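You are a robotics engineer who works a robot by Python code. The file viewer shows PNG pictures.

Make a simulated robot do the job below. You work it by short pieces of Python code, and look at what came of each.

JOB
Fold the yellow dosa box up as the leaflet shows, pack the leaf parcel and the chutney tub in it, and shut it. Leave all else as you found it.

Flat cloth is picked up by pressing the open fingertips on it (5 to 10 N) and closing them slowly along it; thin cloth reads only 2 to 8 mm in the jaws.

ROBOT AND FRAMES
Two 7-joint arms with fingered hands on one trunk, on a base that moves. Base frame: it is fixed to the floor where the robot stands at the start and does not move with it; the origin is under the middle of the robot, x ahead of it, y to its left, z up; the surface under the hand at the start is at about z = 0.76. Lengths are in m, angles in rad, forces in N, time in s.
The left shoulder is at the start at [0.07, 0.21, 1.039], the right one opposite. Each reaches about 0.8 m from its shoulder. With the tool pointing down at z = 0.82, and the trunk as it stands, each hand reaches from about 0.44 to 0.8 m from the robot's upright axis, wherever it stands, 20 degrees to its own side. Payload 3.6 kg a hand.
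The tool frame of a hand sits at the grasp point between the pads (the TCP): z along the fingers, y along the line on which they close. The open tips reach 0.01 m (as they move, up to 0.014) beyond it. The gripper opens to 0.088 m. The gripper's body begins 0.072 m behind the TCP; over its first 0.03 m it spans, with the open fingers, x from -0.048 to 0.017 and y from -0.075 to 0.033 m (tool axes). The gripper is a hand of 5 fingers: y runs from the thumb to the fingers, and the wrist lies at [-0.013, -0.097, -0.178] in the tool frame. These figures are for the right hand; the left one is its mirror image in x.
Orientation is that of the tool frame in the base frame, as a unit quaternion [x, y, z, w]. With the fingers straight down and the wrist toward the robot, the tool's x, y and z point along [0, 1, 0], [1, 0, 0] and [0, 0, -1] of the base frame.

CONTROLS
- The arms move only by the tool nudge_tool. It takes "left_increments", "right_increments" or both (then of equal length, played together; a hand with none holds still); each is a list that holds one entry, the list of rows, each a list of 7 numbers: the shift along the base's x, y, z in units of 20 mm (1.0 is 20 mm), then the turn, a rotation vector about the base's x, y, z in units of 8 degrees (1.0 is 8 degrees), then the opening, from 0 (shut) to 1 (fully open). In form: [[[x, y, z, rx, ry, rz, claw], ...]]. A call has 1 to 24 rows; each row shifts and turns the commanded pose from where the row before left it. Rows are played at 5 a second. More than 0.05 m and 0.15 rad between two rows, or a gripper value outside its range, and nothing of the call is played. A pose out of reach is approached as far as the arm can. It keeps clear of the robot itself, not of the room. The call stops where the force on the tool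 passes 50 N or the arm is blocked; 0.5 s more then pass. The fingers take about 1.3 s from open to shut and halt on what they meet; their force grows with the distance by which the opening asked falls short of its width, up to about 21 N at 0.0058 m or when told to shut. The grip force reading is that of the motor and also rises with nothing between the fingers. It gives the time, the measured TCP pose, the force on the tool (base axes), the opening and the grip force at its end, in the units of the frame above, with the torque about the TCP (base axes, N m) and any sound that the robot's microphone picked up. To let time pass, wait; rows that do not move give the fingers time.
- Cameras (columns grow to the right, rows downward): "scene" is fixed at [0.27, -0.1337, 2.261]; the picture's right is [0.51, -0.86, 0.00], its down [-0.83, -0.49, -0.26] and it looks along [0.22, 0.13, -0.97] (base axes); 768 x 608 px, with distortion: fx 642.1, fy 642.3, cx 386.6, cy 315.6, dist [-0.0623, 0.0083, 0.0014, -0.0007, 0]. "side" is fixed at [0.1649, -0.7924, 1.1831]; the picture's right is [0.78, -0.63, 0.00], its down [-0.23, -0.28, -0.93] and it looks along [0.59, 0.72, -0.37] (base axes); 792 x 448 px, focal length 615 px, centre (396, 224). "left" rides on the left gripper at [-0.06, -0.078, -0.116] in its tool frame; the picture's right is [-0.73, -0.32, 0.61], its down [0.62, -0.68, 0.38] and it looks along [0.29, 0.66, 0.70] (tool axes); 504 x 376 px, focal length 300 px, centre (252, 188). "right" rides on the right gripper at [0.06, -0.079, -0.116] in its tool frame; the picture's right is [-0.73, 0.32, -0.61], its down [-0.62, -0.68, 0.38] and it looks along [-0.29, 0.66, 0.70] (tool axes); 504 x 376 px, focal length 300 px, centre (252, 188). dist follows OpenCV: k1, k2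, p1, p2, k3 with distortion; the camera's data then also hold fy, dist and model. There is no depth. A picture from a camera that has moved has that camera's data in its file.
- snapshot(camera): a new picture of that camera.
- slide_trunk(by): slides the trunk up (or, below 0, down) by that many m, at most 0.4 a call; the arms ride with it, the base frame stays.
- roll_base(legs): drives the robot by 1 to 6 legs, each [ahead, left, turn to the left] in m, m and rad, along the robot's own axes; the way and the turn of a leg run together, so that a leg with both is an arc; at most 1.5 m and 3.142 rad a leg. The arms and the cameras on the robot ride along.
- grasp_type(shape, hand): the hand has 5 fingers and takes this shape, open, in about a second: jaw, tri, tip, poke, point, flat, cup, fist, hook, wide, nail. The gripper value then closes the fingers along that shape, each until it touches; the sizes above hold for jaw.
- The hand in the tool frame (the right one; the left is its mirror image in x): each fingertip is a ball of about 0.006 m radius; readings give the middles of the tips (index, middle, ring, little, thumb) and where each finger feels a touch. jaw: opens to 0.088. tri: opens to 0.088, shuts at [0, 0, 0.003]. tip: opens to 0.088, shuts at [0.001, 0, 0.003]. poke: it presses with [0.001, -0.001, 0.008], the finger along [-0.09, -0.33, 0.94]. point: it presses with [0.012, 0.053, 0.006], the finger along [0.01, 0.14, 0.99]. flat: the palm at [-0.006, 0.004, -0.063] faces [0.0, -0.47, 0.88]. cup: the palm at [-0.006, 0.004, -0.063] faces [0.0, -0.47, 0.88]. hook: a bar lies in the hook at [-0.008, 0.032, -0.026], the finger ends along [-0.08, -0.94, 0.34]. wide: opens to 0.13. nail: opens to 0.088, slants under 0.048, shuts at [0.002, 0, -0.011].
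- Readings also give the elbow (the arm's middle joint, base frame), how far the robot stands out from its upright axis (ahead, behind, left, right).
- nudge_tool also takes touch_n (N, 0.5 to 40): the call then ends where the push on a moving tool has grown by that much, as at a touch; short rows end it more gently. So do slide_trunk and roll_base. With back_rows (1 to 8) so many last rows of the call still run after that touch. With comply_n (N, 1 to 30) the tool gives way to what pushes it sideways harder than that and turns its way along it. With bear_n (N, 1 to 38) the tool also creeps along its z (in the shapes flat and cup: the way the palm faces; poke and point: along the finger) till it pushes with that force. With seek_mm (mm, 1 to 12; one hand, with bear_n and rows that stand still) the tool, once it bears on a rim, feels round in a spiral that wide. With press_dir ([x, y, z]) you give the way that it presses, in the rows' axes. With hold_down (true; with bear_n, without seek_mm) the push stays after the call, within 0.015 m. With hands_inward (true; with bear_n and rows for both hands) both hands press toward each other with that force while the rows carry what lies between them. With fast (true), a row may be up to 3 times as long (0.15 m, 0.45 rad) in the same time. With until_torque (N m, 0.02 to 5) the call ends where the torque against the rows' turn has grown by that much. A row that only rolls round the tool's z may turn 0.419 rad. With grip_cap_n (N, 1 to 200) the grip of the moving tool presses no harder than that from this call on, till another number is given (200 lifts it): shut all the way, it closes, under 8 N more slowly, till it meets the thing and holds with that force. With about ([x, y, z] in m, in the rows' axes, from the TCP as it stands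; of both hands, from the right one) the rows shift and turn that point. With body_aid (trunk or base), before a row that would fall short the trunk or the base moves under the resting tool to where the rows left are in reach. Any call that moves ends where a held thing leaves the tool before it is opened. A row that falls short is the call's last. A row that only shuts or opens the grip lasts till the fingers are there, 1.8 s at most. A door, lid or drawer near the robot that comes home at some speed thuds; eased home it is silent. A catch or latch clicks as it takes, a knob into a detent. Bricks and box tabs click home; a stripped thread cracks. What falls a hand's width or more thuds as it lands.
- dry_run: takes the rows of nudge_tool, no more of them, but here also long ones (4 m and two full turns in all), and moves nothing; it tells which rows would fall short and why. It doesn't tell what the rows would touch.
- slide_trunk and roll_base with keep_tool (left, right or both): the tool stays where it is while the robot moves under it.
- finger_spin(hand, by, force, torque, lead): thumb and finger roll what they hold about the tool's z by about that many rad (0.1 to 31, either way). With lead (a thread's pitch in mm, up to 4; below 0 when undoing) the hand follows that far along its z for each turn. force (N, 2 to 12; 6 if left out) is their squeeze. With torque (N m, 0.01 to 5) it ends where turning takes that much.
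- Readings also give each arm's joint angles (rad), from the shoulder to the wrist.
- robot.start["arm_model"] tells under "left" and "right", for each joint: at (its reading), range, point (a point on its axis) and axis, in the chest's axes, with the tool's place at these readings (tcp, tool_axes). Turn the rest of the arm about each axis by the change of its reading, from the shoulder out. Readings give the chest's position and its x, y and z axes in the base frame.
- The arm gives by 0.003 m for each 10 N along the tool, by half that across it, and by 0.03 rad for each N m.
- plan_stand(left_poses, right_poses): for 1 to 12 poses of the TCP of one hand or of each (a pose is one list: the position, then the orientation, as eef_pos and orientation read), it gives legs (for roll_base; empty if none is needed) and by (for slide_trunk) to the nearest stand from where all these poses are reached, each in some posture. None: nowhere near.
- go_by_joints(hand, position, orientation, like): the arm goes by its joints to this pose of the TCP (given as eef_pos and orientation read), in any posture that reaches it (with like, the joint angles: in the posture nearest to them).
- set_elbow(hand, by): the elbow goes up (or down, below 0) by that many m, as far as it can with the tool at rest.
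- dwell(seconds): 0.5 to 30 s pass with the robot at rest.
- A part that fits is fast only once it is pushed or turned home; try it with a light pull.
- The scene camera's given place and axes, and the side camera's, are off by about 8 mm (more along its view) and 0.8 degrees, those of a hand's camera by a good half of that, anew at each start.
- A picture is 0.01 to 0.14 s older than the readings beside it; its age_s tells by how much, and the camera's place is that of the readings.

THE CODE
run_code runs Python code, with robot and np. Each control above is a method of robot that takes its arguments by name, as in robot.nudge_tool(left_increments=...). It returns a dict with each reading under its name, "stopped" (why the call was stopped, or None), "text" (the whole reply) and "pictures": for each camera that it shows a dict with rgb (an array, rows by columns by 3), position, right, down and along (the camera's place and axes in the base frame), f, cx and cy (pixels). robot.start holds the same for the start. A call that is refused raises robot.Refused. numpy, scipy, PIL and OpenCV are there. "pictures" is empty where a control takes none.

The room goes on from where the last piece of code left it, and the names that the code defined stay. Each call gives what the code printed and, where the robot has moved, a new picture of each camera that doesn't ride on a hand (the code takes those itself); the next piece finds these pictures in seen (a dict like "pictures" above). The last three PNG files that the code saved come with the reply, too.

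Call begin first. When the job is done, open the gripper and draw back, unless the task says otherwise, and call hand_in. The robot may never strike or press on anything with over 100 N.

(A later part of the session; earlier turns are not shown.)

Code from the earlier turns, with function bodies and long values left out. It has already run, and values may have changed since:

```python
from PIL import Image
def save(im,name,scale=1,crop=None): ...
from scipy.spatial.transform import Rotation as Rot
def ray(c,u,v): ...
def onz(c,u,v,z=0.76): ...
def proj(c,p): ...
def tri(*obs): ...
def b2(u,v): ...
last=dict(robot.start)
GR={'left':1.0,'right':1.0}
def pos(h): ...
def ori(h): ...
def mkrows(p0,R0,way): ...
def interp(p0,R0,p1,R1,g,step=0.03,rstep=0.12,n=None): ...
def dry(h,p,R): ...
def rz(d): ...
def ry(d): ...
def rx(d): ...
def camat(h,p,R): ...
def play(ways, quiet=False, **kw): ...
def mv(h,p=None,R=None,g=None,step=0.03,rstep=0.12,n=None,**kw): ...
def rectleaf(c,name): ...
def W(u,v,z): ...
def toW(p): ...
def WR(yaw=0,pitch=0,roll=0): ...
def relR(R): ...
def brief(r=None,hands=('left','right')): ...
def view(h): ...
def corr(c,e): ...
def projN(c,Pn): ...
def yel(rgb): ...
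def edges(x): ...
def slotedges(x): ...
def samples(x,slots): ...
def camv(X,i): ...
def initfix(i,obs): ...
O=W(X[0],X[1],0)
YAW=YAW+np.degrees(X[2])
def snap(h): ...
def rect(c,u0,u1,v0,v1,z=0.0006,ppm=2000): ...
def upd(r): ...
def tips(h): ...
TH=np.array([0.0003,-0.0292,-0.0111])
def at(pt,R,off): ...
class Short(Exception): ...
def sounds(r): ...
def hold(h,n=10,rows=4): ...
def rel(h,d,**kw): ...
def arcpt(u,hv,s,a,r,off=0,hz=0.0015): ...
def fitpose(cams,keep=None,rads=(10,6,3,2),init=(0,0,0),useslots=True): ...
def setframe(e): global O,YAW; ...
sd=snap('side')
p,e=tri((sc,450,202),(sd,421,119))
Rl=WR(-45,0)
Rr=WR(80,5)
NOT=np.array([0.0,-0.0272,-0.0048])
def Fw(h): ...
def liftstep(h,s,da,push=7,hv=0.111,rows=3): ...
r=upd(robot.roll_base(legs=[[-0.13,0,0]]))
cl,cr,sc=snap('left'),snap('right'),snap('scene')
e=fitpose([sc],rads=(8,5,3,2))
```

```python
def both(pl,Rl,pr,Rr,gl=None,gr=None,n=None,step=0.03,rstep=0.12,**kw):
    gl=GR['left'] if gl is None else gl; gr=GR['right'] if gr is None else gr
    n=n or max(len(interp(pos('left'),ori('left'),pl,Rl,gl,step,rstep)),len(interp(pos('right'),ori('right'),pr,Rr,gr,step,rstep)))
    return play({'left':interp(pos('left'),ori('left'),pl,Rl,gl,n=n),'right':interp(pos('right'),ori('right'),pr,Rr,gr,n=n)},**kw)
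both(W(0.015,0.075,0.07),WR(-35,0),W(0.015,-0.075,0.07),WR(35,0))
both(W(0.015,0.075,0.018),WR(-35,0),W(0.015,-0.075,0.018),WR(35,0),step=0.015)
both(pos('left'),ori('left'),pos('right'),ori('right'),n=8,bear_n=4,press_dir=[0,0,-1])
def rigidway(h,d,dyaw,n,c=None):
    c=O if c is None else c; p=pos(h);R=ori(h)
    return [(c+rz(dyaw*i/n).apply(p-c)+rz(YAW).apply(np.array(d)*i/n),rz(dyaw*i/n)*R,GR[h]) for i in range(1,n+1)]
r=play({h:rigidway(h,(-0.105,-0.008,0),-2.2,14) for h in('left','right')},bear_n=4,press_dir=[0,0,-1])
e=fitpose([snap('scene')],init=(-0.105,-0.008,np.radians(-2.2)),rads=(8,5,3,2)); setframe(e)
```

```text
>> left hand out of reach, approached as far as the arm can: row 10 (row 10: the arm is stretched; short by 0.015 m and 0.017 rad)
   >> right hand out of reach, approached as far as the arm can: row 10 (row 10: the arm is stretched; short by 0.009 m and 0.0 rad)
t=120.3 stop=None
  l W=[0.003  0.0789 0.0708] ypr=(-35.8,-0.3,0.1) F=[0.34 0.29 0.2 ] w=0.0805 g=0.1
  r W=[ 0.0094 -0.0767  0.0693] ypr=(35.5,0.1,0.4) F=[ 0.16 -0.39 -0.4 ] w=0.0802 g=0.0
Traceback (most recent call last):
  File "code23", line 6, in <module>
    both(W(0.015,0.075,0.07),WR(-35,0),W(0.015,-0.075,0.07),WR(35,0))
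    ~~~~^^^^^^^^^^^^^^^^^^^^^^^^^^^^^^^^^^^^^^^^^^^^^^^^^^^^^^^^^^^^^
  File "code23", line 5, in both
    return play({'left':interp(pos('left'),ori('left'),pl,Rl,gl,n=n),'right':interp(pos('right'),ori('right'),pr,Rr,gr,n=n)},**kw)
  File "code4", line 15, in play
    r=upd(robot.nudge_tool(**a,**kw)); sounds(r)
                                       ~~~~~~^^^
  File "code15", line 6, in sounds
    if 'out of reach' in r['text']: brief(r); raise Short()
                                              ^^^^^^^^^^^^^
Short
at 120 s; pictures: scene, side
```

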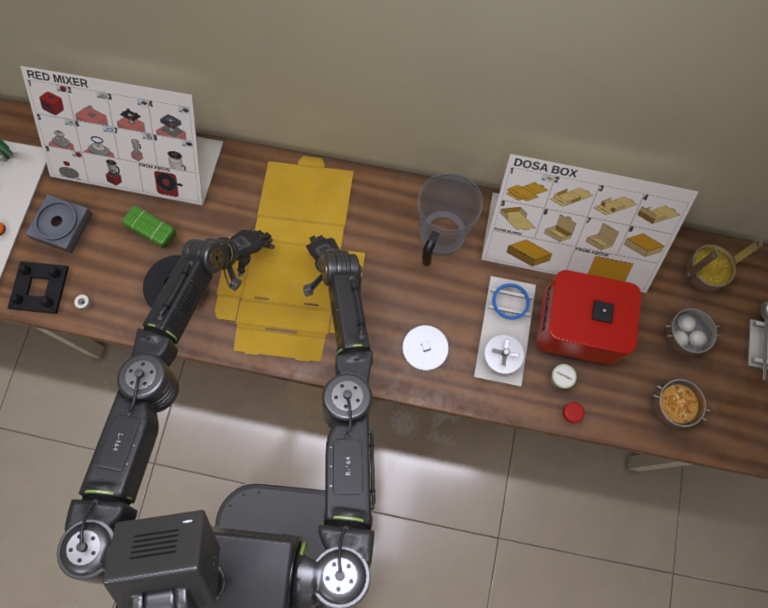

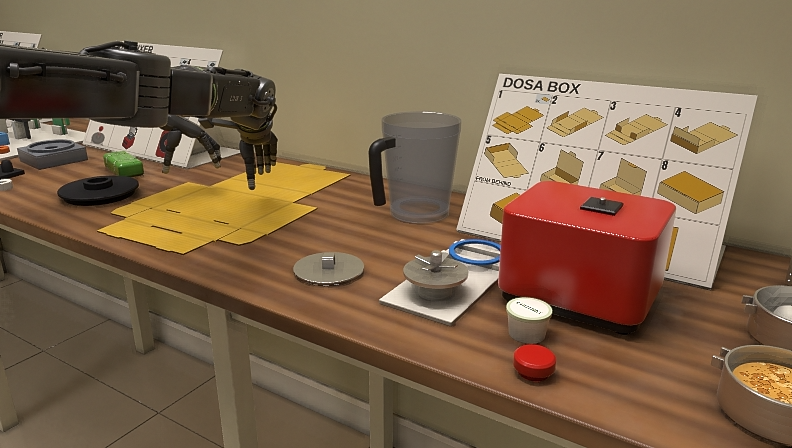

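```python
def rigidway(h,d,dyaw,n,c=None):
    c=O if c is None else c; p=pos(h);R=ori(h)
    return [(c+rz(dyaw*i/n).apply(p-c)+rz(YAW).apply(np.array(d)*i/n),rz(dyaw*i/n)*R,GR[h]) for i in range(1,n+1)]
both(W(-0.06,0.075,0.06),WR(-35,0),W(-0.06,-0.075,0.06),WR(35,0))
both(W(-0.06,0.075,0.017),WR(-35,0),W(-0.06,-0.075,0.017),WR(35,0),step=0.015)
both(pos('left'),ori('left'),pos('right'),ori('right'),n=8,bear_n=4,press_dir=[0,0,-1])
r=play({h:rigidway(h,(-0.105,-0.008,0),-2.2,14) for h in('left','right')},bear_n=4,press_dir=[0,0,-1])
e=fitpose([snap('scene')],init=(-0.105,-0.008,np.radians(-2.2)),rads=(8,5,3,2)); setframe(e)
```

```text
t=123.5 stop=None
  l W=[-0.0632  0.0748  0.0618] ypr=(-34.7,0.4,-0.0) F=[ 0.24 -0.97 -0.2 ] w=0.0805 g=0.0
  r W=[-0.0625 -0.0769  0.0596] ypr=(34.6,-0.1,-0.4) F=[-0.34  1.01  0.  ] w=0.0802 g=0.0
t=124.6 stop=None
  l W=[-0.0593  0.0753  0.0152] ypr=(-35.4,-0.2,-0.1) F=[-1.05  0.33 -0.7 ] w=0.0805 g=0.1
  r W=[-0.059  -0.0733  0.0189] ypr=(35.2,-0.0,0.1) F=[-0.26  1.19  0.5 ] w=0.0802 g=0.0
t=126.7 stop=None
  l W=[-0.0583  0.0762  0.0126] ypr=(-35.2,0.3,0.0) Fm=[-0.17  0.46  2.72] w=0.0811 g=0.0 left_touch=[None, [0.0079, 0.0514, 0.0094], None, None, None]
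  r W=[-0.0594 -0.0731  0.0126] ypr=(35.2,0.4,-0.0) Fm=[-0.34 -0.34  1.67] w=0.0799 g=0.1 right_touch=[None, [-0.0083, 0.0514, 0.0094], None, None, None]
t=130.1 stop=None
  l W=[-0.1611  0.0698  0.0112] ypr=(-37.5,-0.0,0.2) F=[1.09 0.52 3.9 ] w=0.0811 g=0.0 left_touch=[None, [0.0079, 0.0526, 0.0085], None, None, None]
  r W=[-0.1666 -0.0803  0.0102] ypr=(33.2,0.2,0.2) F=[ 1.74 -0.51  3.5 ] w=0.0802 g=0.1 right_touch=[None, [-0.0077, 0.0522, 0.0078], None, None, [0.0011, -0.0496, 0.0066]]
Traceback (most recent call last):
  File "code24", line 9, in <module>
    e=fitpose([snap('scene')],init=(-0.105,-0.008,np.radians(-2.2)),rads=(8,5,3,2)); setframe(e)
  File "code19", line 29, in fitpose
    s=least_squares(f,xb[:3],loss='cauchy',f_scale=0.7,x_scale=0.001);xb[:3]=s.x
  File "code19", line 28, in f
    return np.concatenate([np.sum((projN(c,Pn[o[:,0].astype(int)])-o[:,1:3])*o[:,3:5],1) for c,o in zip(cams,obs) if len(o)])
           ~~~~~~~~~~~~~~^^^^^^^^^^^^^^^^^^^^^^^^^^^^^^^^^^^^^^^^^^^^^^^^^^^^^^^^^^^^^^^^^^^^^^^^^^^^^^^^^^^^^^^^^^^^^^^^^^^^
ValueError: need at least one array to concatenate
at 130 s; pictures: scene, side
```

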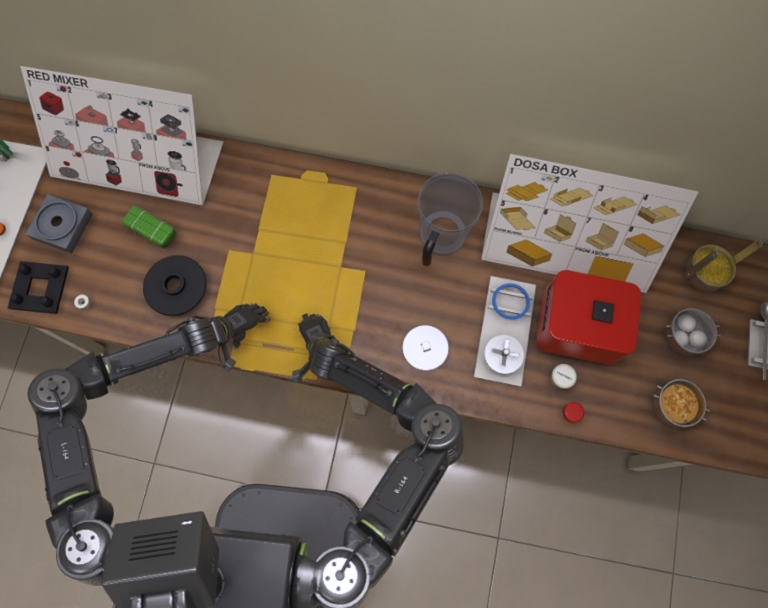

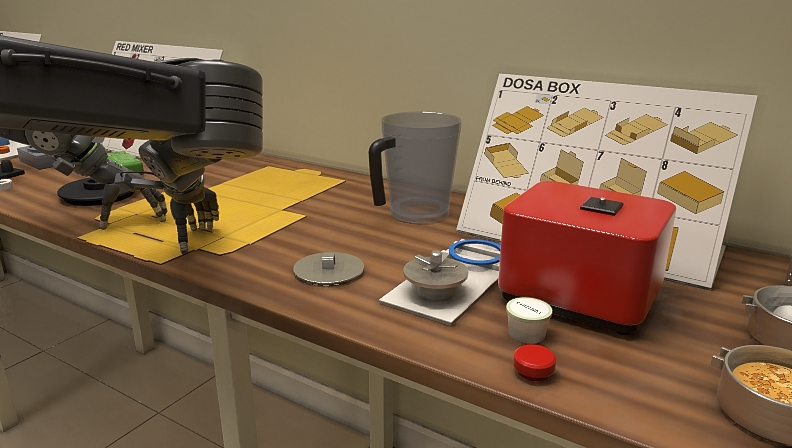

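```python
both(pos('left')+[0,0,0.09],ori('left'),pos('right')+[0,0,0.09],ori('right'))
def shape(h,s):
    r=upd(robot.grasp_type(shape=s,hand=h)); GR[h]=1.0; print(h,s,r[h+'_fingertips']); return r
ims=[]
for s in ('flat','poke','hook','point'):
    shape('right',s); ims.append(snap('right')['rgb'])
Image.fromarray(np.vstack([np.hstack(ims[:2]),np.hstack(ims[2:])])).save('a.png')
e=fitpose([snap('scene')],init=(-0.04,-0.003,np.radians(-2)),rads=(12,8,5,3,2)); setframe(e)
```

```text
t=134.1 stop=None
  l W=[-0.1571  0.0691  0.0996] ypr=(-37.7,-0.4,-0.1) F=[-0.69 -0.36 -1.  ] w=0.0803 g=0.0
  r W=[-0.1687 -0.077   0.1009] ypr=(33.4,-0.2,0.2) F=[-0.12 -0.28 -0.6 ] w=0.0803 g=0.0
right flat [[0.009, 0.0786, -0.0173], [-0.008, 0.0867, -0.0119], [-0.0261, 0.079, -0.0186], [-0.0449, 0.0608, -0.0271], [0.0401, 0.0428, -0.0371]]
right poke [[0.0003, 0.0061, 0.0038], [-0.007, -0.0037, -0.035], [-0.0205, -0.0052, -0.0421], [-0.032, -0.0072, -0.0474], [0.0086, 0.0018, -0.0329]]
right hook [[0.0067, 0.029, -0.0135], [-0.0101, 0.0344, -0.006], [-0.0232, 0.0289, -0.0117], [-0.0402, 0.0201, -0.0243], [0.0424, 0.0409, -0.0352]]
right point [[0.0118, 0.0537, -0.0009], [-0.0083, -0.0076, -0.0426], [-0.0213, -0.0077, -0.0494], [-0.0307, -0.0095, -0.0515], [0.016, 0.0284, -0.0225]]
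fit [-0.0456 -0.0054] -2.321892762522052 [87] med 0.08
frame [0.5991 0.2998 0.76  ] 20.41053738319922
at 140 s; pictures: scene, side, a.png
```

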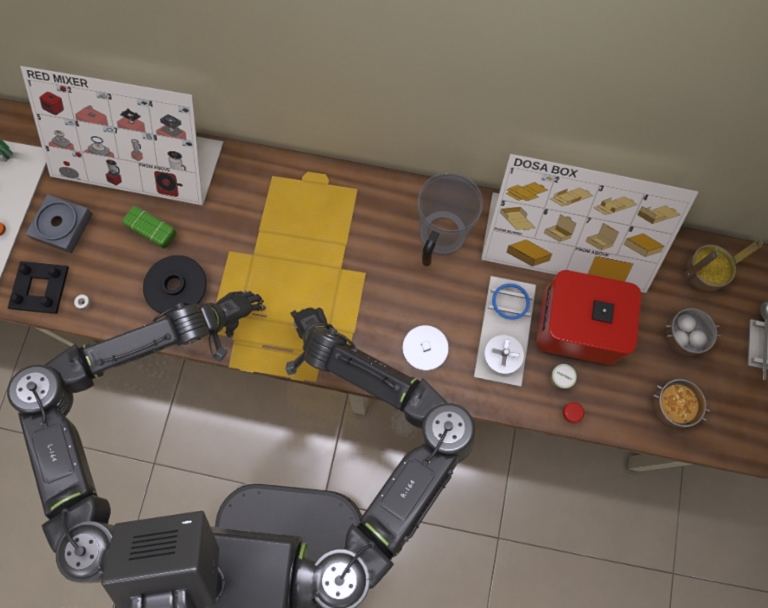

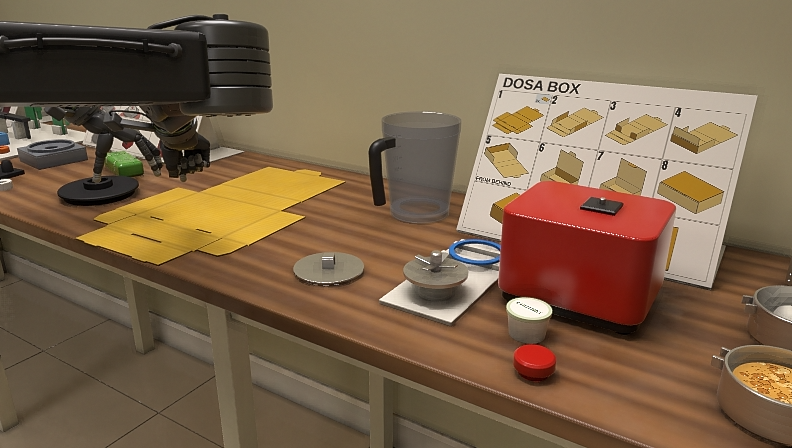

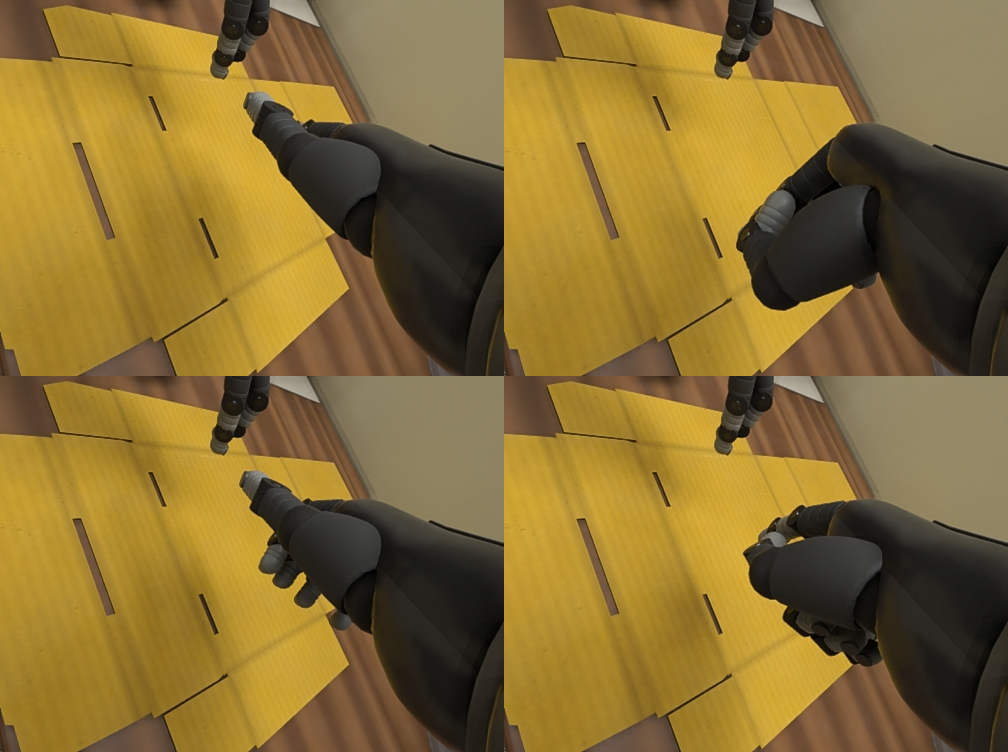

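```python
shape('left','point')
IX={'right':np.array([0.0118,0.0537,-0.0009]),'left':np.array([-0.0118,0.0537,-0.0009])}
def ixp(h,u,v,z,R): return at(W(u,v,z),R,IX[h])
Rl,Rr=WR(-25,8),WR(25,8)
both(ixp('left',0.03,0.08,0.06,Rl),Rl,ixp('right',0.03,-0.08,0.06,Rr),Rr)
both(ixp('left',0.03,0.08,0.013,Rl),Rl,ixp('right',0.03,-0.08,0.013,Rr),Rr,step=0.015)
both(pos('left'),ori('left'),pos('right'),ori('right'),n=8,bear_n=4,press_dir=[0,0,-1])
r=play({h:rigidway(h,(-0.16,-0.004,0),-2.0,20) for h in('left','right')},bear_n=4,press_dir=[0,0,-1])
try:
    e=fitpose([snap('scene')],init=(-0.155,-0.004,np.radians(-2.0)),rads=(10,8,5,3,2)); setframe(e)
except Exception as ex: print(ex)
```

```text
left point [[-0.0117, 0.0533, -0.0004], [0.0091, -0.0052, -0.0448], [0.0215, -0.0085, -0.0499], [0.0305, -0.0091, -0.0523], [-0.0152, 0.0289, -0.0233]]
t=144.9 stop=None
  l W=[-0.0161  0.1134  0.0506] ypr=(-25.0,7.9,0.1) F=[0.07 1.04 0.8 ] w=0.0000 g=0.1
  r W=[-0.0117 -0.1157  0.0495] ypr=(24.8,8.2,0.0) F=[-0.81 -0.45  0.6 ] w=0.0002 g=0.0
t=146.3 stop=None
  l W=[-0.0126  0.1128  0.005 ] ypr=(-25.0,8.1,0.2) F=[-0.31  1.18  0.1 ] w=0.0000 g=0.0
  r W=[-0.013  -0.113   0.0049] ypr=(24.9,8.3,-0.0) F=[ 0.47 -0.17 -0.6 ] w=0.0002 g=0.1
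t=148.5 stop=None
  l W=[-0.0128  0.1134 -0.001 ] ypr=(-25.1,8.7,-0.4) Fm=[-0.41  0.02  1.7 ] w=0.0000 g=0.0 left_touch=[[-0.0111, 0.0518, 0.0039], None, None, None, None]
  r W=[-0.0128 -0.112  -0.0013] ypr=(24.9,8.5,0.0) Fm=[-0.17 -0.17  1.82] w=0.0002 g=0.1 right_touch=[[0.011, 0.053, 0.003], None, None, None, None]
t=153.1 stop=None
  l W=[-0.167   0.1099 -0.0024] ypr=(-26.6,8.8,-0.5) F=[ 2.46 -0.27  3.3 ] w=0.0804 g=0.0 left_touch=[[-0.0111, 0.0522, 0.003], None, None, None, None]
  r W=[-0.1755 -0.1156  0.0005] ypr=(22.8,8.5,0.3) F=[2.5  0.14 5.8 ] w=0.0002 g=0.1 right_touch=[[0.012, 0.0521, 0.0043], None, None, None, None]
fit [-0.1426 -0.0038] -1.801470398295133 [88] med 0.07
frame [0.4668 0.2465 0.76  ] 18.609066984904086
at 153 s; pictures: scene, side
```

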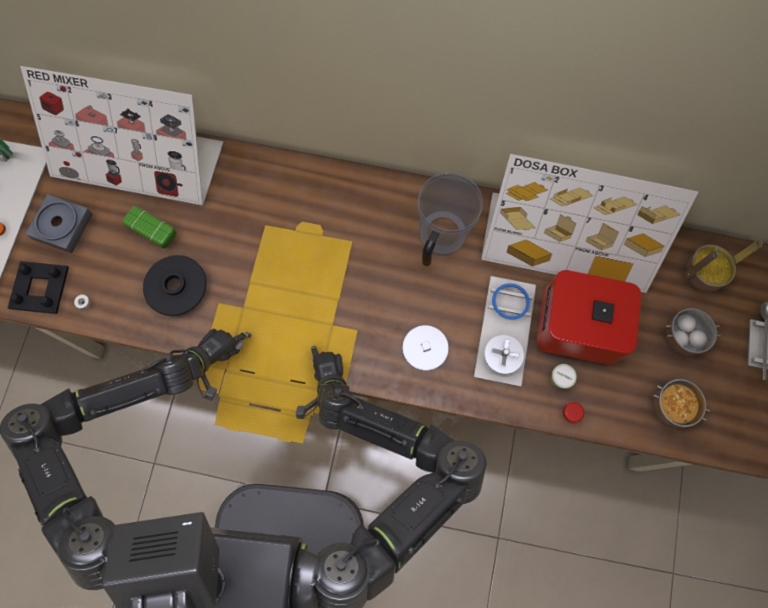

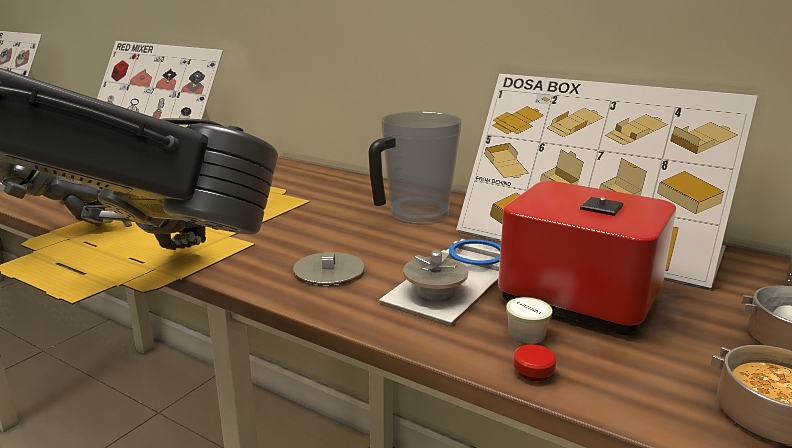

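```python
r=play({h:rigidway(h,(-0.023,0,0),0,6) for h in('left','right')},bear_n=4,press_dir=[0,0,-1])
both(pos('left')+[0,0,0.03],ori('left'),pos('right')+[0,0,0.03],ori('right'))
both(W(-0.03,0.2,0.14),WR(-40,5),W(-0.03,-0.2,0.14),WR(40,5))
def goto(xy,hd):
    x,y,h=last['robot x, y, heading']; d=Rot.from_euler('z',-h).apply([xy[0]-x,xy[1]-y,0])
    r=upd(robot.roll_base(legs=[[float(d[0]),float(d[1]),0],[0,0,float(np.radians(hd)-h)]])); print(r['robot x, y, heading'],r['stopped']); return r
goto(W(-0.022-0.58,0,0),YAW); brief()
cl,cr,sc=snap('left'),snap('right'),snap('scene')
e=fitpose([sc],init=(-0.02,0,0),rads=(8,5,3,2)); e=fitpose([sc,cl,cr],init=e,rads=(5,3,2)); setframe(e)
Image.fromarray(rect(sc,-.3,.45,-.5,.5,z=0,ppm=1000)).save('b.png')
Image.fromarray(np.hstack([cl['rgb'],cr['rgb']])).save('a.png')
```

```text
t=154.8 stop=None
  l W=[-0.0518  0.1126 -0.0014] ypr=(-24.8,8.9,-0.2) F=[ 1.11 -0.48  3.  ] w=0.0804 g=0.0 left_touch=[[-0.0112, 0.0519, 0.0046], None, None, None, None]
  r W=[-0.0527 -0.1122 -0.0016] ypr=(24.5,8.4,0.3) F=[ 2.18 -0.1   4.9 ] w=0.0002 g=0.2 right_touch=[[0.011, 0.0522, 0.0042], None, None, None, None]
t=156.4 stop=None
  l W=[-0.0522  0.1137  0.0279] ypr=(-25.0,8.4,-0.1) F=[-0.22 -0.66  0.5 ] w=0.0804 g=0.1
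  r W=[-0.052  -0.1132  0.0255] ypr=(24.6,8.0,0.1) F=[ 0.22 -0.29 -0.9 ] w=0.0805 g=0.0
t=158.4 stop=None
  l W=[-0.0298  0.1978  0.1389] ypr=(-40.0,5.3,0.0) F=[-0.38  0.13  0.4 ] w=0.0804 g=0.1
  r W=[-0.0324 -0.2002  0.1416] ypr=(39.8,5.3,-0.1) F=[-0.79  0.48  0.3 ] w=0.0805 g=0.1
[-0.0999, 0.0556, 0.324] None
t=160.2 stop=None
  l W=[-0.0728  0.2073  0.1364] ypr=(-45.9,4.9,-0.2) F=[ 0.28 -0.1  -0.8 ] w=0.0804 g=0.1
  r W=[-0.1157 -0.1875  0.1417] ypr=(33.8,5.1,0.0) F=[-0.44 -0.38  0.3 ] w=0.0805 g=0.1
fit [-0.02  0.  ] -0.15017903350027548 [113] med 0.09
fit [-0.0194 -0.0004] -0.16767925196894007 [113, 102, 92] med 0.35
frame [0.4485 0.2399 0.76  ] 18.441387732935144
at 160 s; pictures: scene, side, b.png, a.png
```

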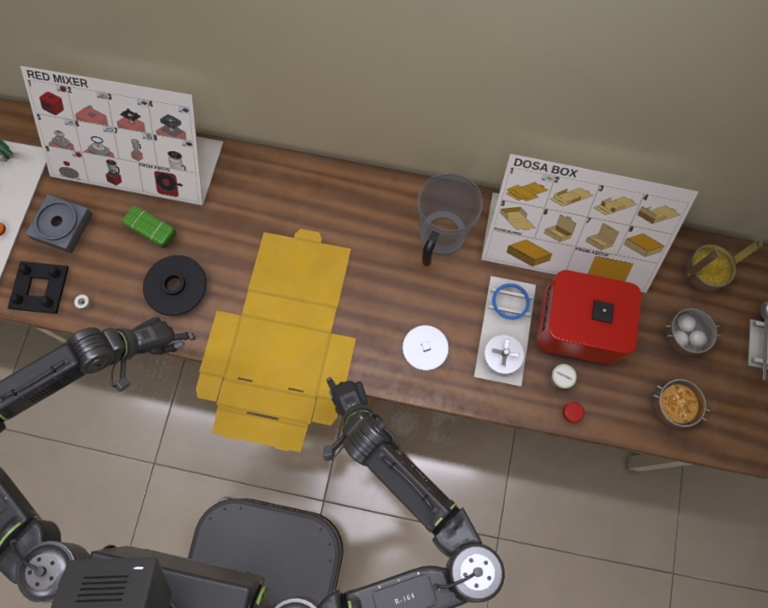

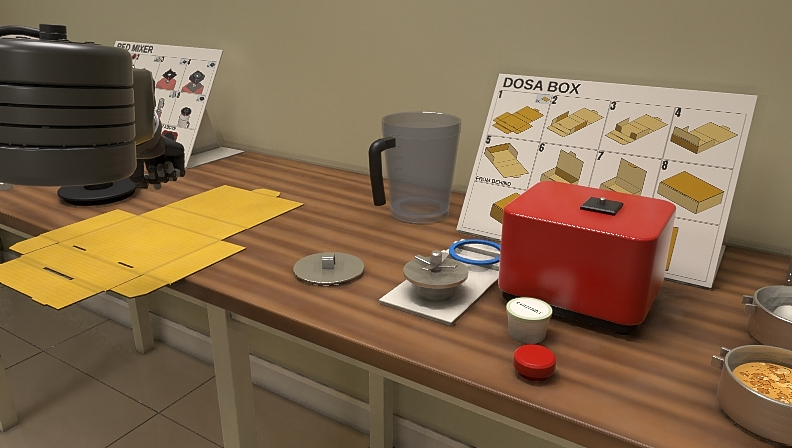

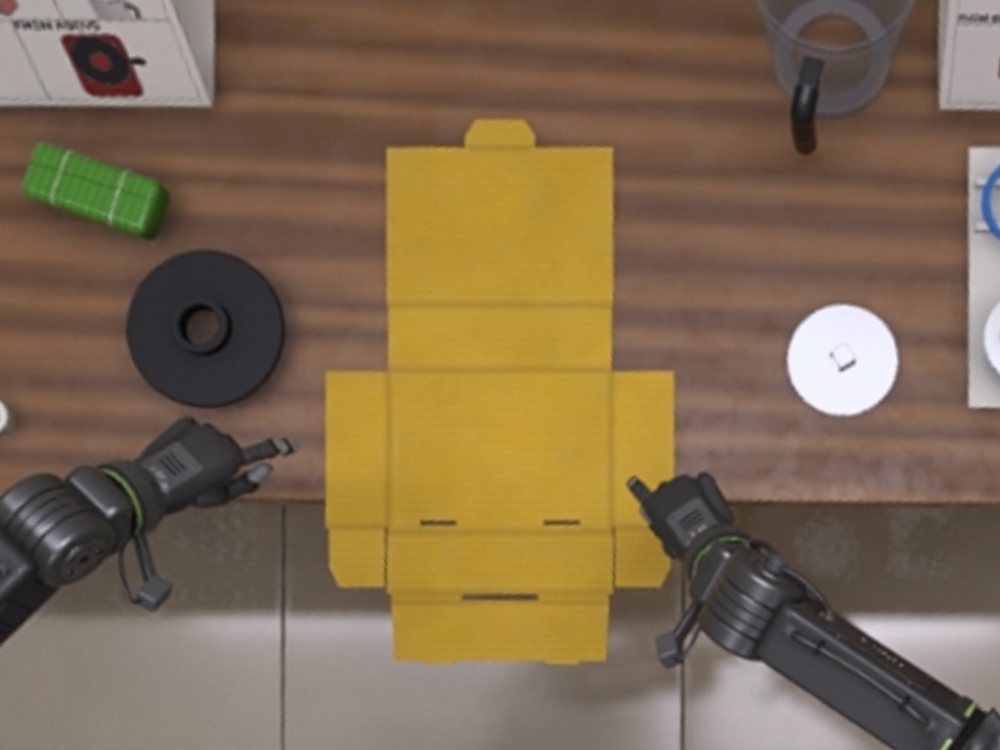

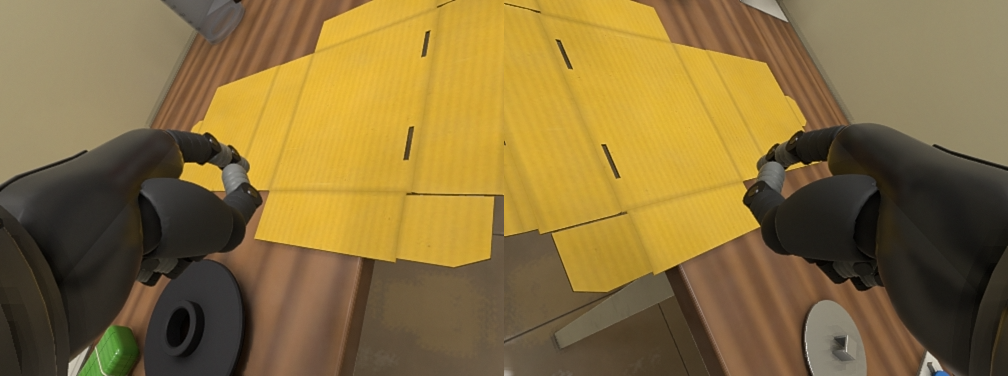

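```python
print(last['left_fingertips'])
shape('right','nail'); mv('right',g=0.53,n=4)
Rl=WR(-50,5)
mv('left',ixp('left',-0.025,0.04,0.05,Rl),Rl)
mv('left',ixp('left',-0.025,0.04,0.014,Rl),Rl,step=0.015)
mv('left',ixp('left',-0.025,0.04,0.0,Rl),Rl,step=0.002,touch_n=3)
hold('left',11,6); print(tips('left'))
Rr=WR(75,30)
mv('right',at(W(-0.072,-0.20,0.06),Rr,TH),Rr)
mv('right',at(W(-0.072,-0.195,0.02),Rr,TH),Rr)
mv('right',at(W(-0.072,-0.192,-0.011),Rr,TH),Rr,step=0.005,touch_n=3); print(tips('right'))
save(snap('right'),'b.png',2); save(snap('side'),'a.png',3,(0,150,300,350))
```

```text
[[-0.0122, 0.052, 0.0002], [0.0081, -0.0058, -0.0478], [0.0213, -0.0086, -0.0526], [0.0315, -0.0091, -0.056], [-0.0156, 0.0257, -0.0226]]
right nail [[0.001, 0.049, 0.002], [-0.0081, -0.003, -0.0393], [-0.0209, -0.006, -0.0479], [-0.0309, -0.0068, -0.0527], [0.0015, -0.0468, 0.0016]]
t=162.9 stop=None
  r W=[-0.0962 -0.1876  0.1421] ypr=(34.0,5.2,0.1) Fm=[ 0.1  -0.28 -0.15] w=0.0442 g=0.1
t=164.6 stop=None
  l W=[-0.0499  0.0866  0.0457] ypr=(-49.8,4.8,0.2) F=[-0.13  0.25 -0.1 ] w=0.0804 g=0.1
t=165.7 stop=None
  l W=[-0.0511  0.0905  0.008 ] ypr=(-50.4,4.9,0.0) F=[ 0.44 -0.57 -0.5 ] w=0.0804 g=0.0
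t=167.3 stop=stopped in row 6 (left hand): the force on the tool changed by as much as was asked; the commanded pose now lies on the row's line, as far along as the tool got
  l W=[-0.0498  0.0884  0.002 ] ypr=(-49.8,5.7,-0.4) F=[-0.47 -0.47  1.9 ] w=0.0000 g=0.0 left_touch=[[-0.012, 0.0516, 0.004], None, None, None, None]
t=169.1 stop=None
  l W=[-0.0509  0.0877 -0.0005] ypr=(-49.9,6.4,-0.5) Fm=[-1.51  1.94  7.48] w=0.0000 g=0.1 left_touch=[[-0.0129, 0.0551, 0.0028], None, None, None, None]
[[-0.0248  0.0399  0.006 ]
 [-0.0516  0.1016  0.0463]
 [-0.0436  0.1127  0.0506]
 [-0.0363  0.1199  0.0539]
 [-0.0479  0.0601  0.025 ]]
t=171.0 stop=None
  r W=[-0.0634 -0.1707  0.0651] ypr=(75.1,30.5,-0.0) F=[-0.79 -0.47 -0.4 ] w=0.0447 g=0.1
t=172.0 stop=None
  r W=[-0.0627 -0.1674  0.0244] ypr=(74.7,29.5,0.1) F=[-0.   -0.63  0.9 ] w=0.0447 g=0.1
t=173.8 stop=None
  r W=[-0.0644 -0.1589 -0.0053] ypr=(75.3,29.9,-0.2) F=[-0.09  0.66  0.3 ] w=0.0447 g=0.1
[[-0.0611 -0.1392  0.0192]
 [-0.0635 -0.1822  0.0268]
 [-0.0512 -0.1913  0.032 ]
 [-0.0419 -0.198   0.0371]
 [-0.072  -0.1898 -0.011 ]]
at 174 s; pictures: scene, side, b.png, a.png
```

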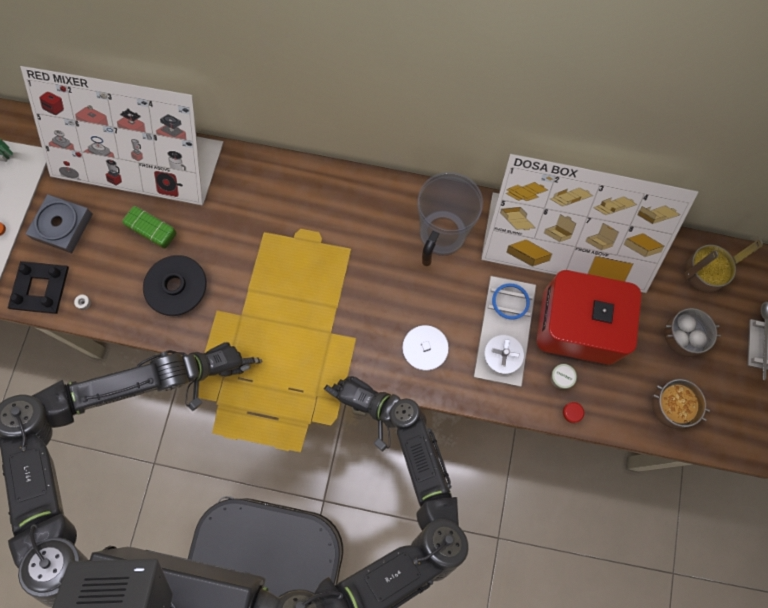

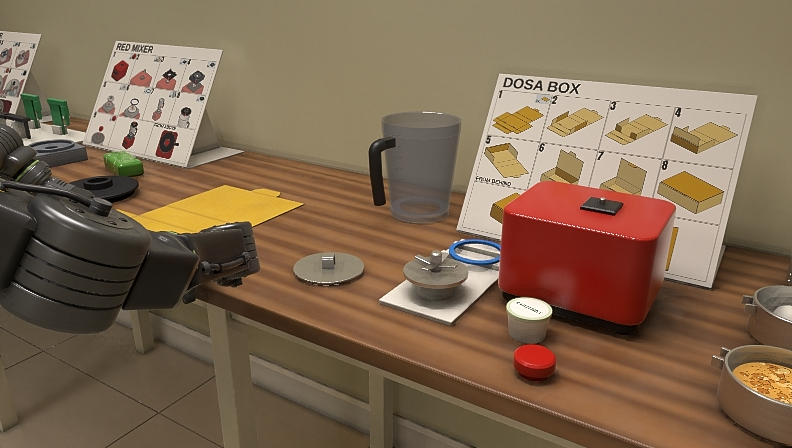

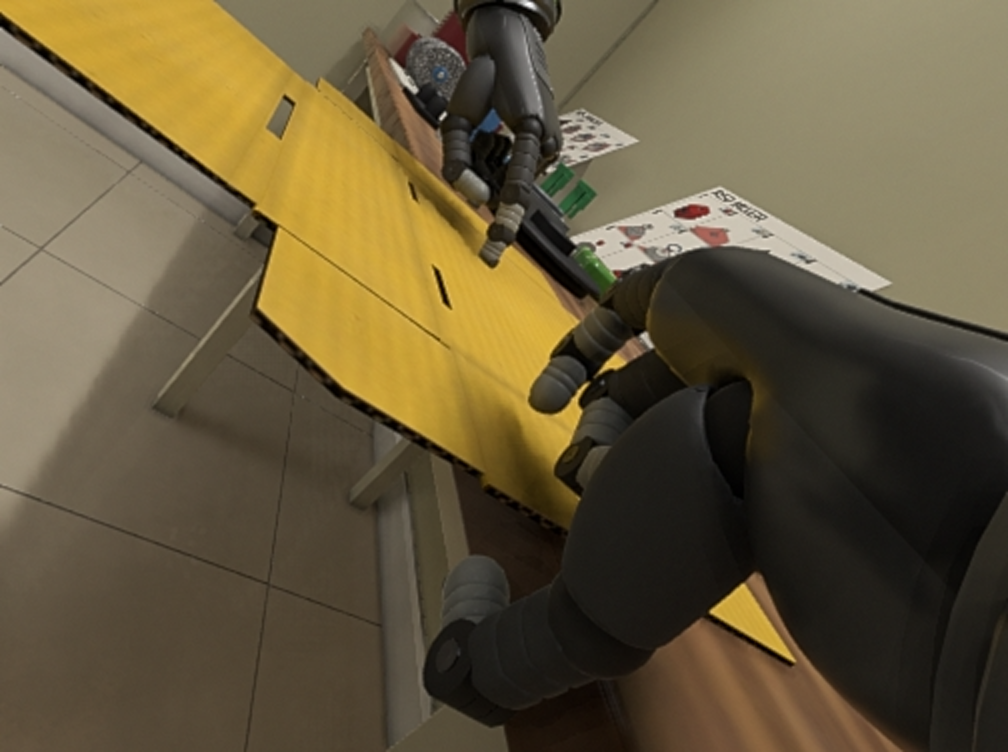

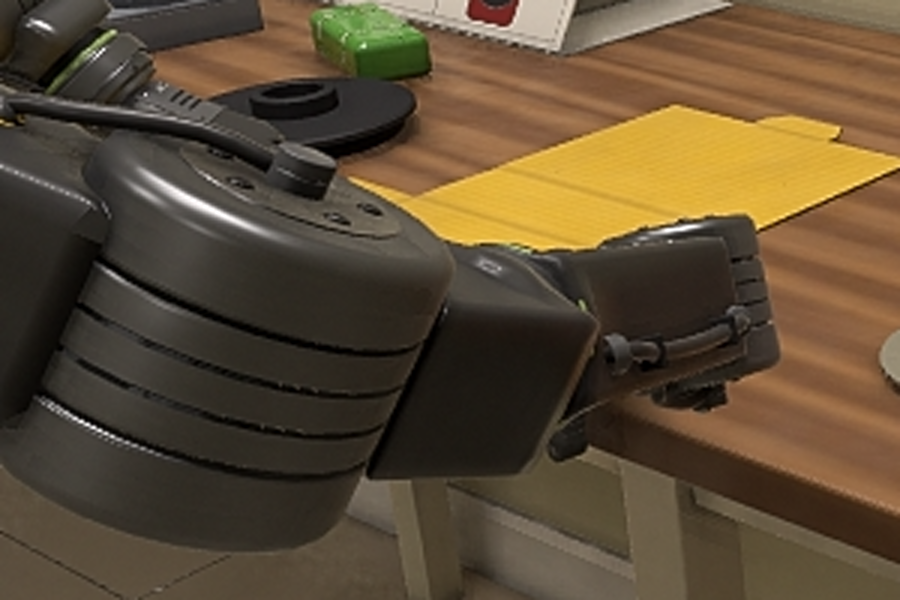

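```python
def thp(h): return toW(pos(h)+ori(h).apply(TH))
mv('right',at(W(-0.070,-0.164,-0.010),Rr,TH),Rr,step=0.004,touch_n=4); print(thp('right'))
def sidearc(h,s,R,angs,u,r=0.053,off=0.007,log=True,da=4):
    for a0,a1 in zip(angs[:-1],angs[1:]):
        n=max(1,int(np.ceil(abs(a1-a0)/da)))
        uu=lambda a: u(a) if callable(u) else u
        way=[(at(arcpt(uu(a),0.111,s,a,r,off,hz=0.0015),R,TH),R,GR[h]) for a in np.linspace(a0,a1,n+1)[1:]]
        rr=play({h:way+[way[-1]]*3},quiet=True)
        F=Fw(h); a=np.radians(a1)
        print('a=%d'%a1,thp(h),'Ft=%.2f Fr=%.2f'%(F@[0,-s*np.sin(a),np.cos(a)],F@[0,s*np.cos(a),np.sin(a)]),last.get(h+'_touch'),rr['stopped'])
        if rr['stopped'] or np.linalg.norm(F)>14: raise Short()
uf=lambda a: np.interp(a,[25,55],[-0.070,-0.05])
sidearc('right',-1,Rr,[-3,10,20,30,45,60],uf)
save(snap('right'),'b.png',2); brief()
```

```text
t=175.9 stop=None
  r W=[-0.0625 -0.1359 -0.0048] ypr=(74.8,30.3,0.1) F=[-0.44 -1.01 -0.3 ] w=0.0447 g=0.0
[-0.0709 -0.1656 -0.0099]
Traceback (most recent call last):
  File "code29", line 14, in <module>
    sidearc('right',-1,Rr,[-3,10,20,30,45,60],uf)
    ~~~~~~~^^^^^^^^^^^^^^^^^^^^^^^^^^^^^^^^^^^^^^
  File "code29", line 9, in sidearc
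    rr=play({h:way+[way[-1]]*3},quiet=True)
  File "code4", line 15, in play
    r=upd(robot.nudge_tool(**a,**kw)); sounds(r)
          ~~~~~~~~~~~~~~~~^^^^^^^^^^
Refused: row 1 steps farther than a row can; nothing moved
at 176 s; pictures: scene, side
```

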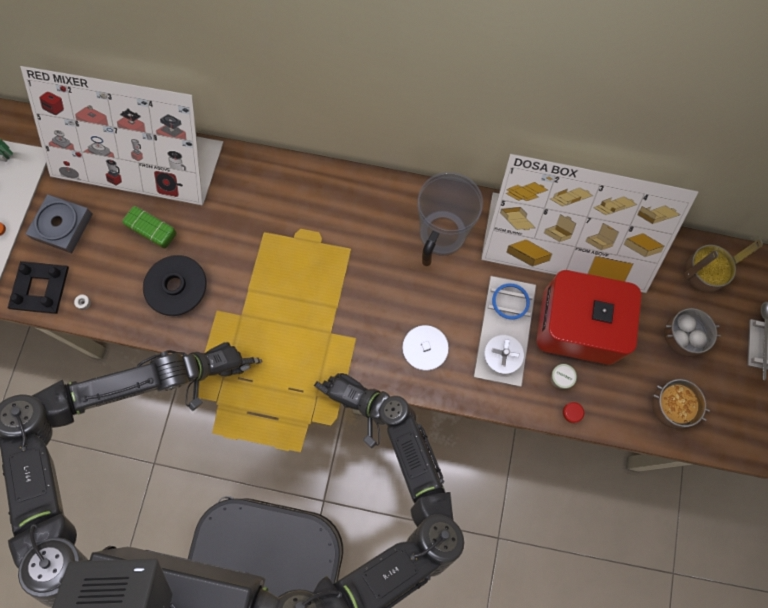

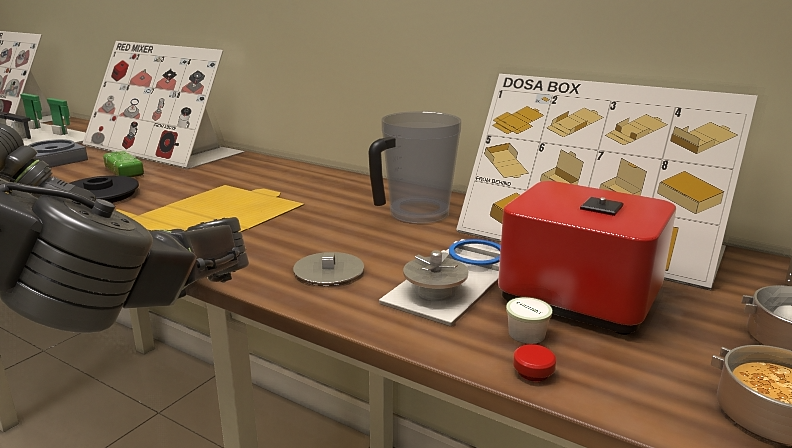

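```python
def sidearc(h,s,R,angs,u,r=0.053,off=0.007,log=True,da=4):
    for a0,a1 in zip(angs[:-1],angs[1:]):
        n=max(1,int(np.ceil(abs(a1-a0)/da)))
        uu=lambda a: u(a) if callable(u) else u
        way=[(at(arcpt(uu(a),s*0.111,s,a,r,off,hz=0.0015),R,TH),R,GR[h]) for a in np.linspace(a0,a1,n+1)[1:]]
        assert np.linalg.norm(way[0][0]-pos(h))<0.015
        rr=play({h:way+[way[-1]]*3},quiet=True)
        F=Fw(h); a=np.radians(a1)
        print('a=%d'%a1,thp(h),'Ft=%.2f Fr=%.2f'%(F@[0,-s*np.sin(a),np.cos(a)],F@[0,s*np.cos(a),np.sin(a)]),last.get(h+'_touch'),rr['stopped'])
        if rr['stopped'] or np.linalg.norm(F)>14: raise Short()
sidearc('right',-1,Rr,[-3,10,20,30,45,60],uf)
save(snap('right'),'b.png',2); brief()
```

```text
a=10 [-0.0703 -0.1638  0.0034] Ft=-1.61 Fr=-0.80 [None, None, None, None, [-0.0004, -0.0257, -0.0148]] None
a=20 [-0.0693 -0.1638  0.0129] Ft=-2.95 Fr=-1.86 [None, None, None, None, [-0.0006, -0.027, -0.0141]] None
a=30 [-0.0673 -0.1608  0.0217] Ft=-3.99 Fr=-0.14 [None, None, None, None, [0.0012, -0.0266, -0.0133]] None
a=45 [-0.0559 -0.1523  0.0341] Ft=-3.81 Fr=-0.52 [None, None, None, None, [0.0012, -0.0262, -0.013]] None
a=60 [-0.0494 -0.1438  0.0428] Ft=-3.16 Fr=-1.45 [None, None, None, None, [0.0011, -0.025, -0.0118]] None
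t=183.6 stop=None
  l W=[-0.0471  0.0902  0.0009] ypr=(-49.3,6.4,-0.3) Fm=[ 4.29  2.   10.04] w=0.0000 g=0.1 left_touch=[[-0.0128, 0.0538, 0.0044], None, None, None, None]
  r W=[-0.0412 -0.1141  0.0479] ypr=(75.2,30.2,-0.0) Fm=[-1.81 -2.01 -2.84] w=0.0462 g=0.1 right_touch=[None, None, None, None, [0.0011, -0.025, -0.0118]]
at 184 s; pictures: scene, side, b.png
```

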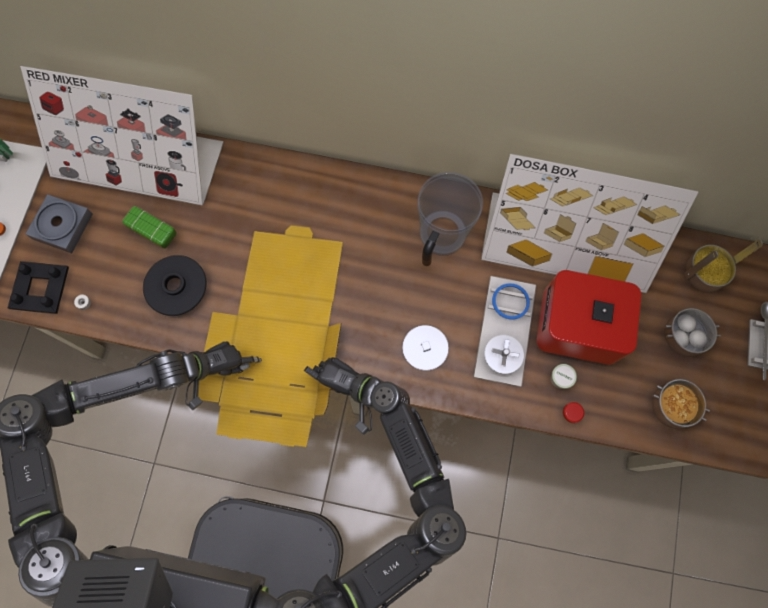

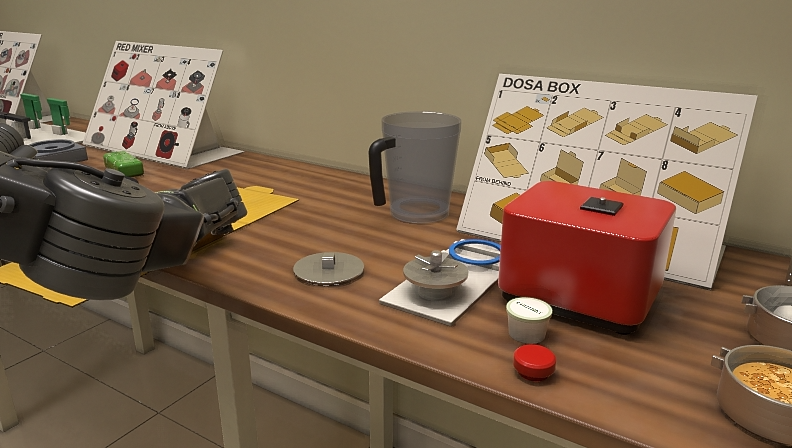

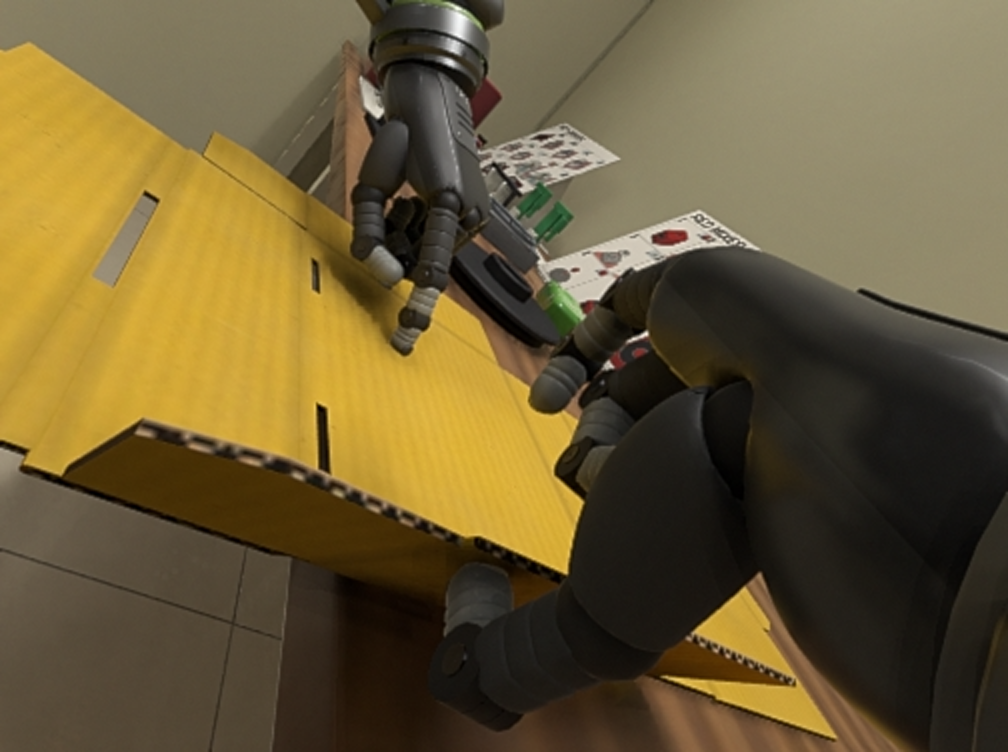

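```python
keepL=lambda u,v:(u>0.085 or u<-0.14 or v>0.115)
e=fitpose([snap('scene')],keep=keepL,init=(0,0.002,np.radians(3)),rads=(8,5,3,2)); setframe(e)
Rr=ori('right'); t=thp('right'); print(t); uu=t[0]
sidearc('right',-1,Rr,[60,75,90,105,116],uu,r=0.052)
save(snap('right'),'a.png',1.5)
sidearc('right',-1,Rr,[116,105,95,88,80,72],uu,r=0.052)
save(snap('right'),'b.png',2); brief()
```

```text
fit [0.0059 0.004 ] 3.936110494440616 [87] med 0.08
frame [0.4529 0.2456 0.76  ] 22.37749822737576
[-0.0653 -0.1437  0.0428]
a=75 [-0.066  -0.132   0.0512] Ft=-2.93 Fr=-1.34 [None, None, None, None, [0.004, -0.0257, -0.0071]] None
a=90 [-0.0646 -0.1176  0.0554] Ft=-2.91 Fr=-1.10 [None, None, None, None, [0.0047, -0.0274, -0.0044]] None
a=105 [-0.0657 -0.1038  0.0526] Ft=-3.15 Fr=-1.11 [None, None, None, None, [0.0062, -0.0271, -0.0049]] None
a=116 [-0.0656 -0.0956  0.0513] Ft=-2.75 Fr=-0.56 [None, None, None, None, [0.0057, -0.0267, -0.0054]] None
a=105 [-0.0632 -0.1044  0.0539] Ft=-2.06 Fr=0.14 [None, None, None, None, [0.005, -0.0269, -0.0044]] None
a=95 [-0.0665 -0.1119  0.0521] Ft=-1.15 Fr=0.47 [None, None, None, None, [0.0052, -0.0284, -0.0052]] None
a=88 [-0.0648 -0.1204  0.0542] Ft=-0.33 Fr=-0.01 [None, None, None, None, [0.0068, -0.0276, -0.0057]] None
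a=80 [-0.0655 -0.126   0.0507] Ft=-0.13 Fr=-0.02 None None
a=72 [-0.0663 -0.1344  0.0495] Ft=-0.22 Fr=-0.19 None None
t=197.1 stop=None
  l W=[-0.0488  0.0884 -0.0002] ypr=(-53.6,6.4,-0.5) Fm=[ 1.23  1.02 11.55] w=0.0808 g=0.1 left_touch=[[-0.0133, 0.0552, 0.0039], None, None, None, None]
  r W=[-0.056  -0.1053  0.0544] ypr=(71.0,29.9,-0.3) Fm=[ 0.13 -0.15 -0.25] w=0.0465 g=0.0
at 197 s; pictures: scene, side, a.png, b.png
```

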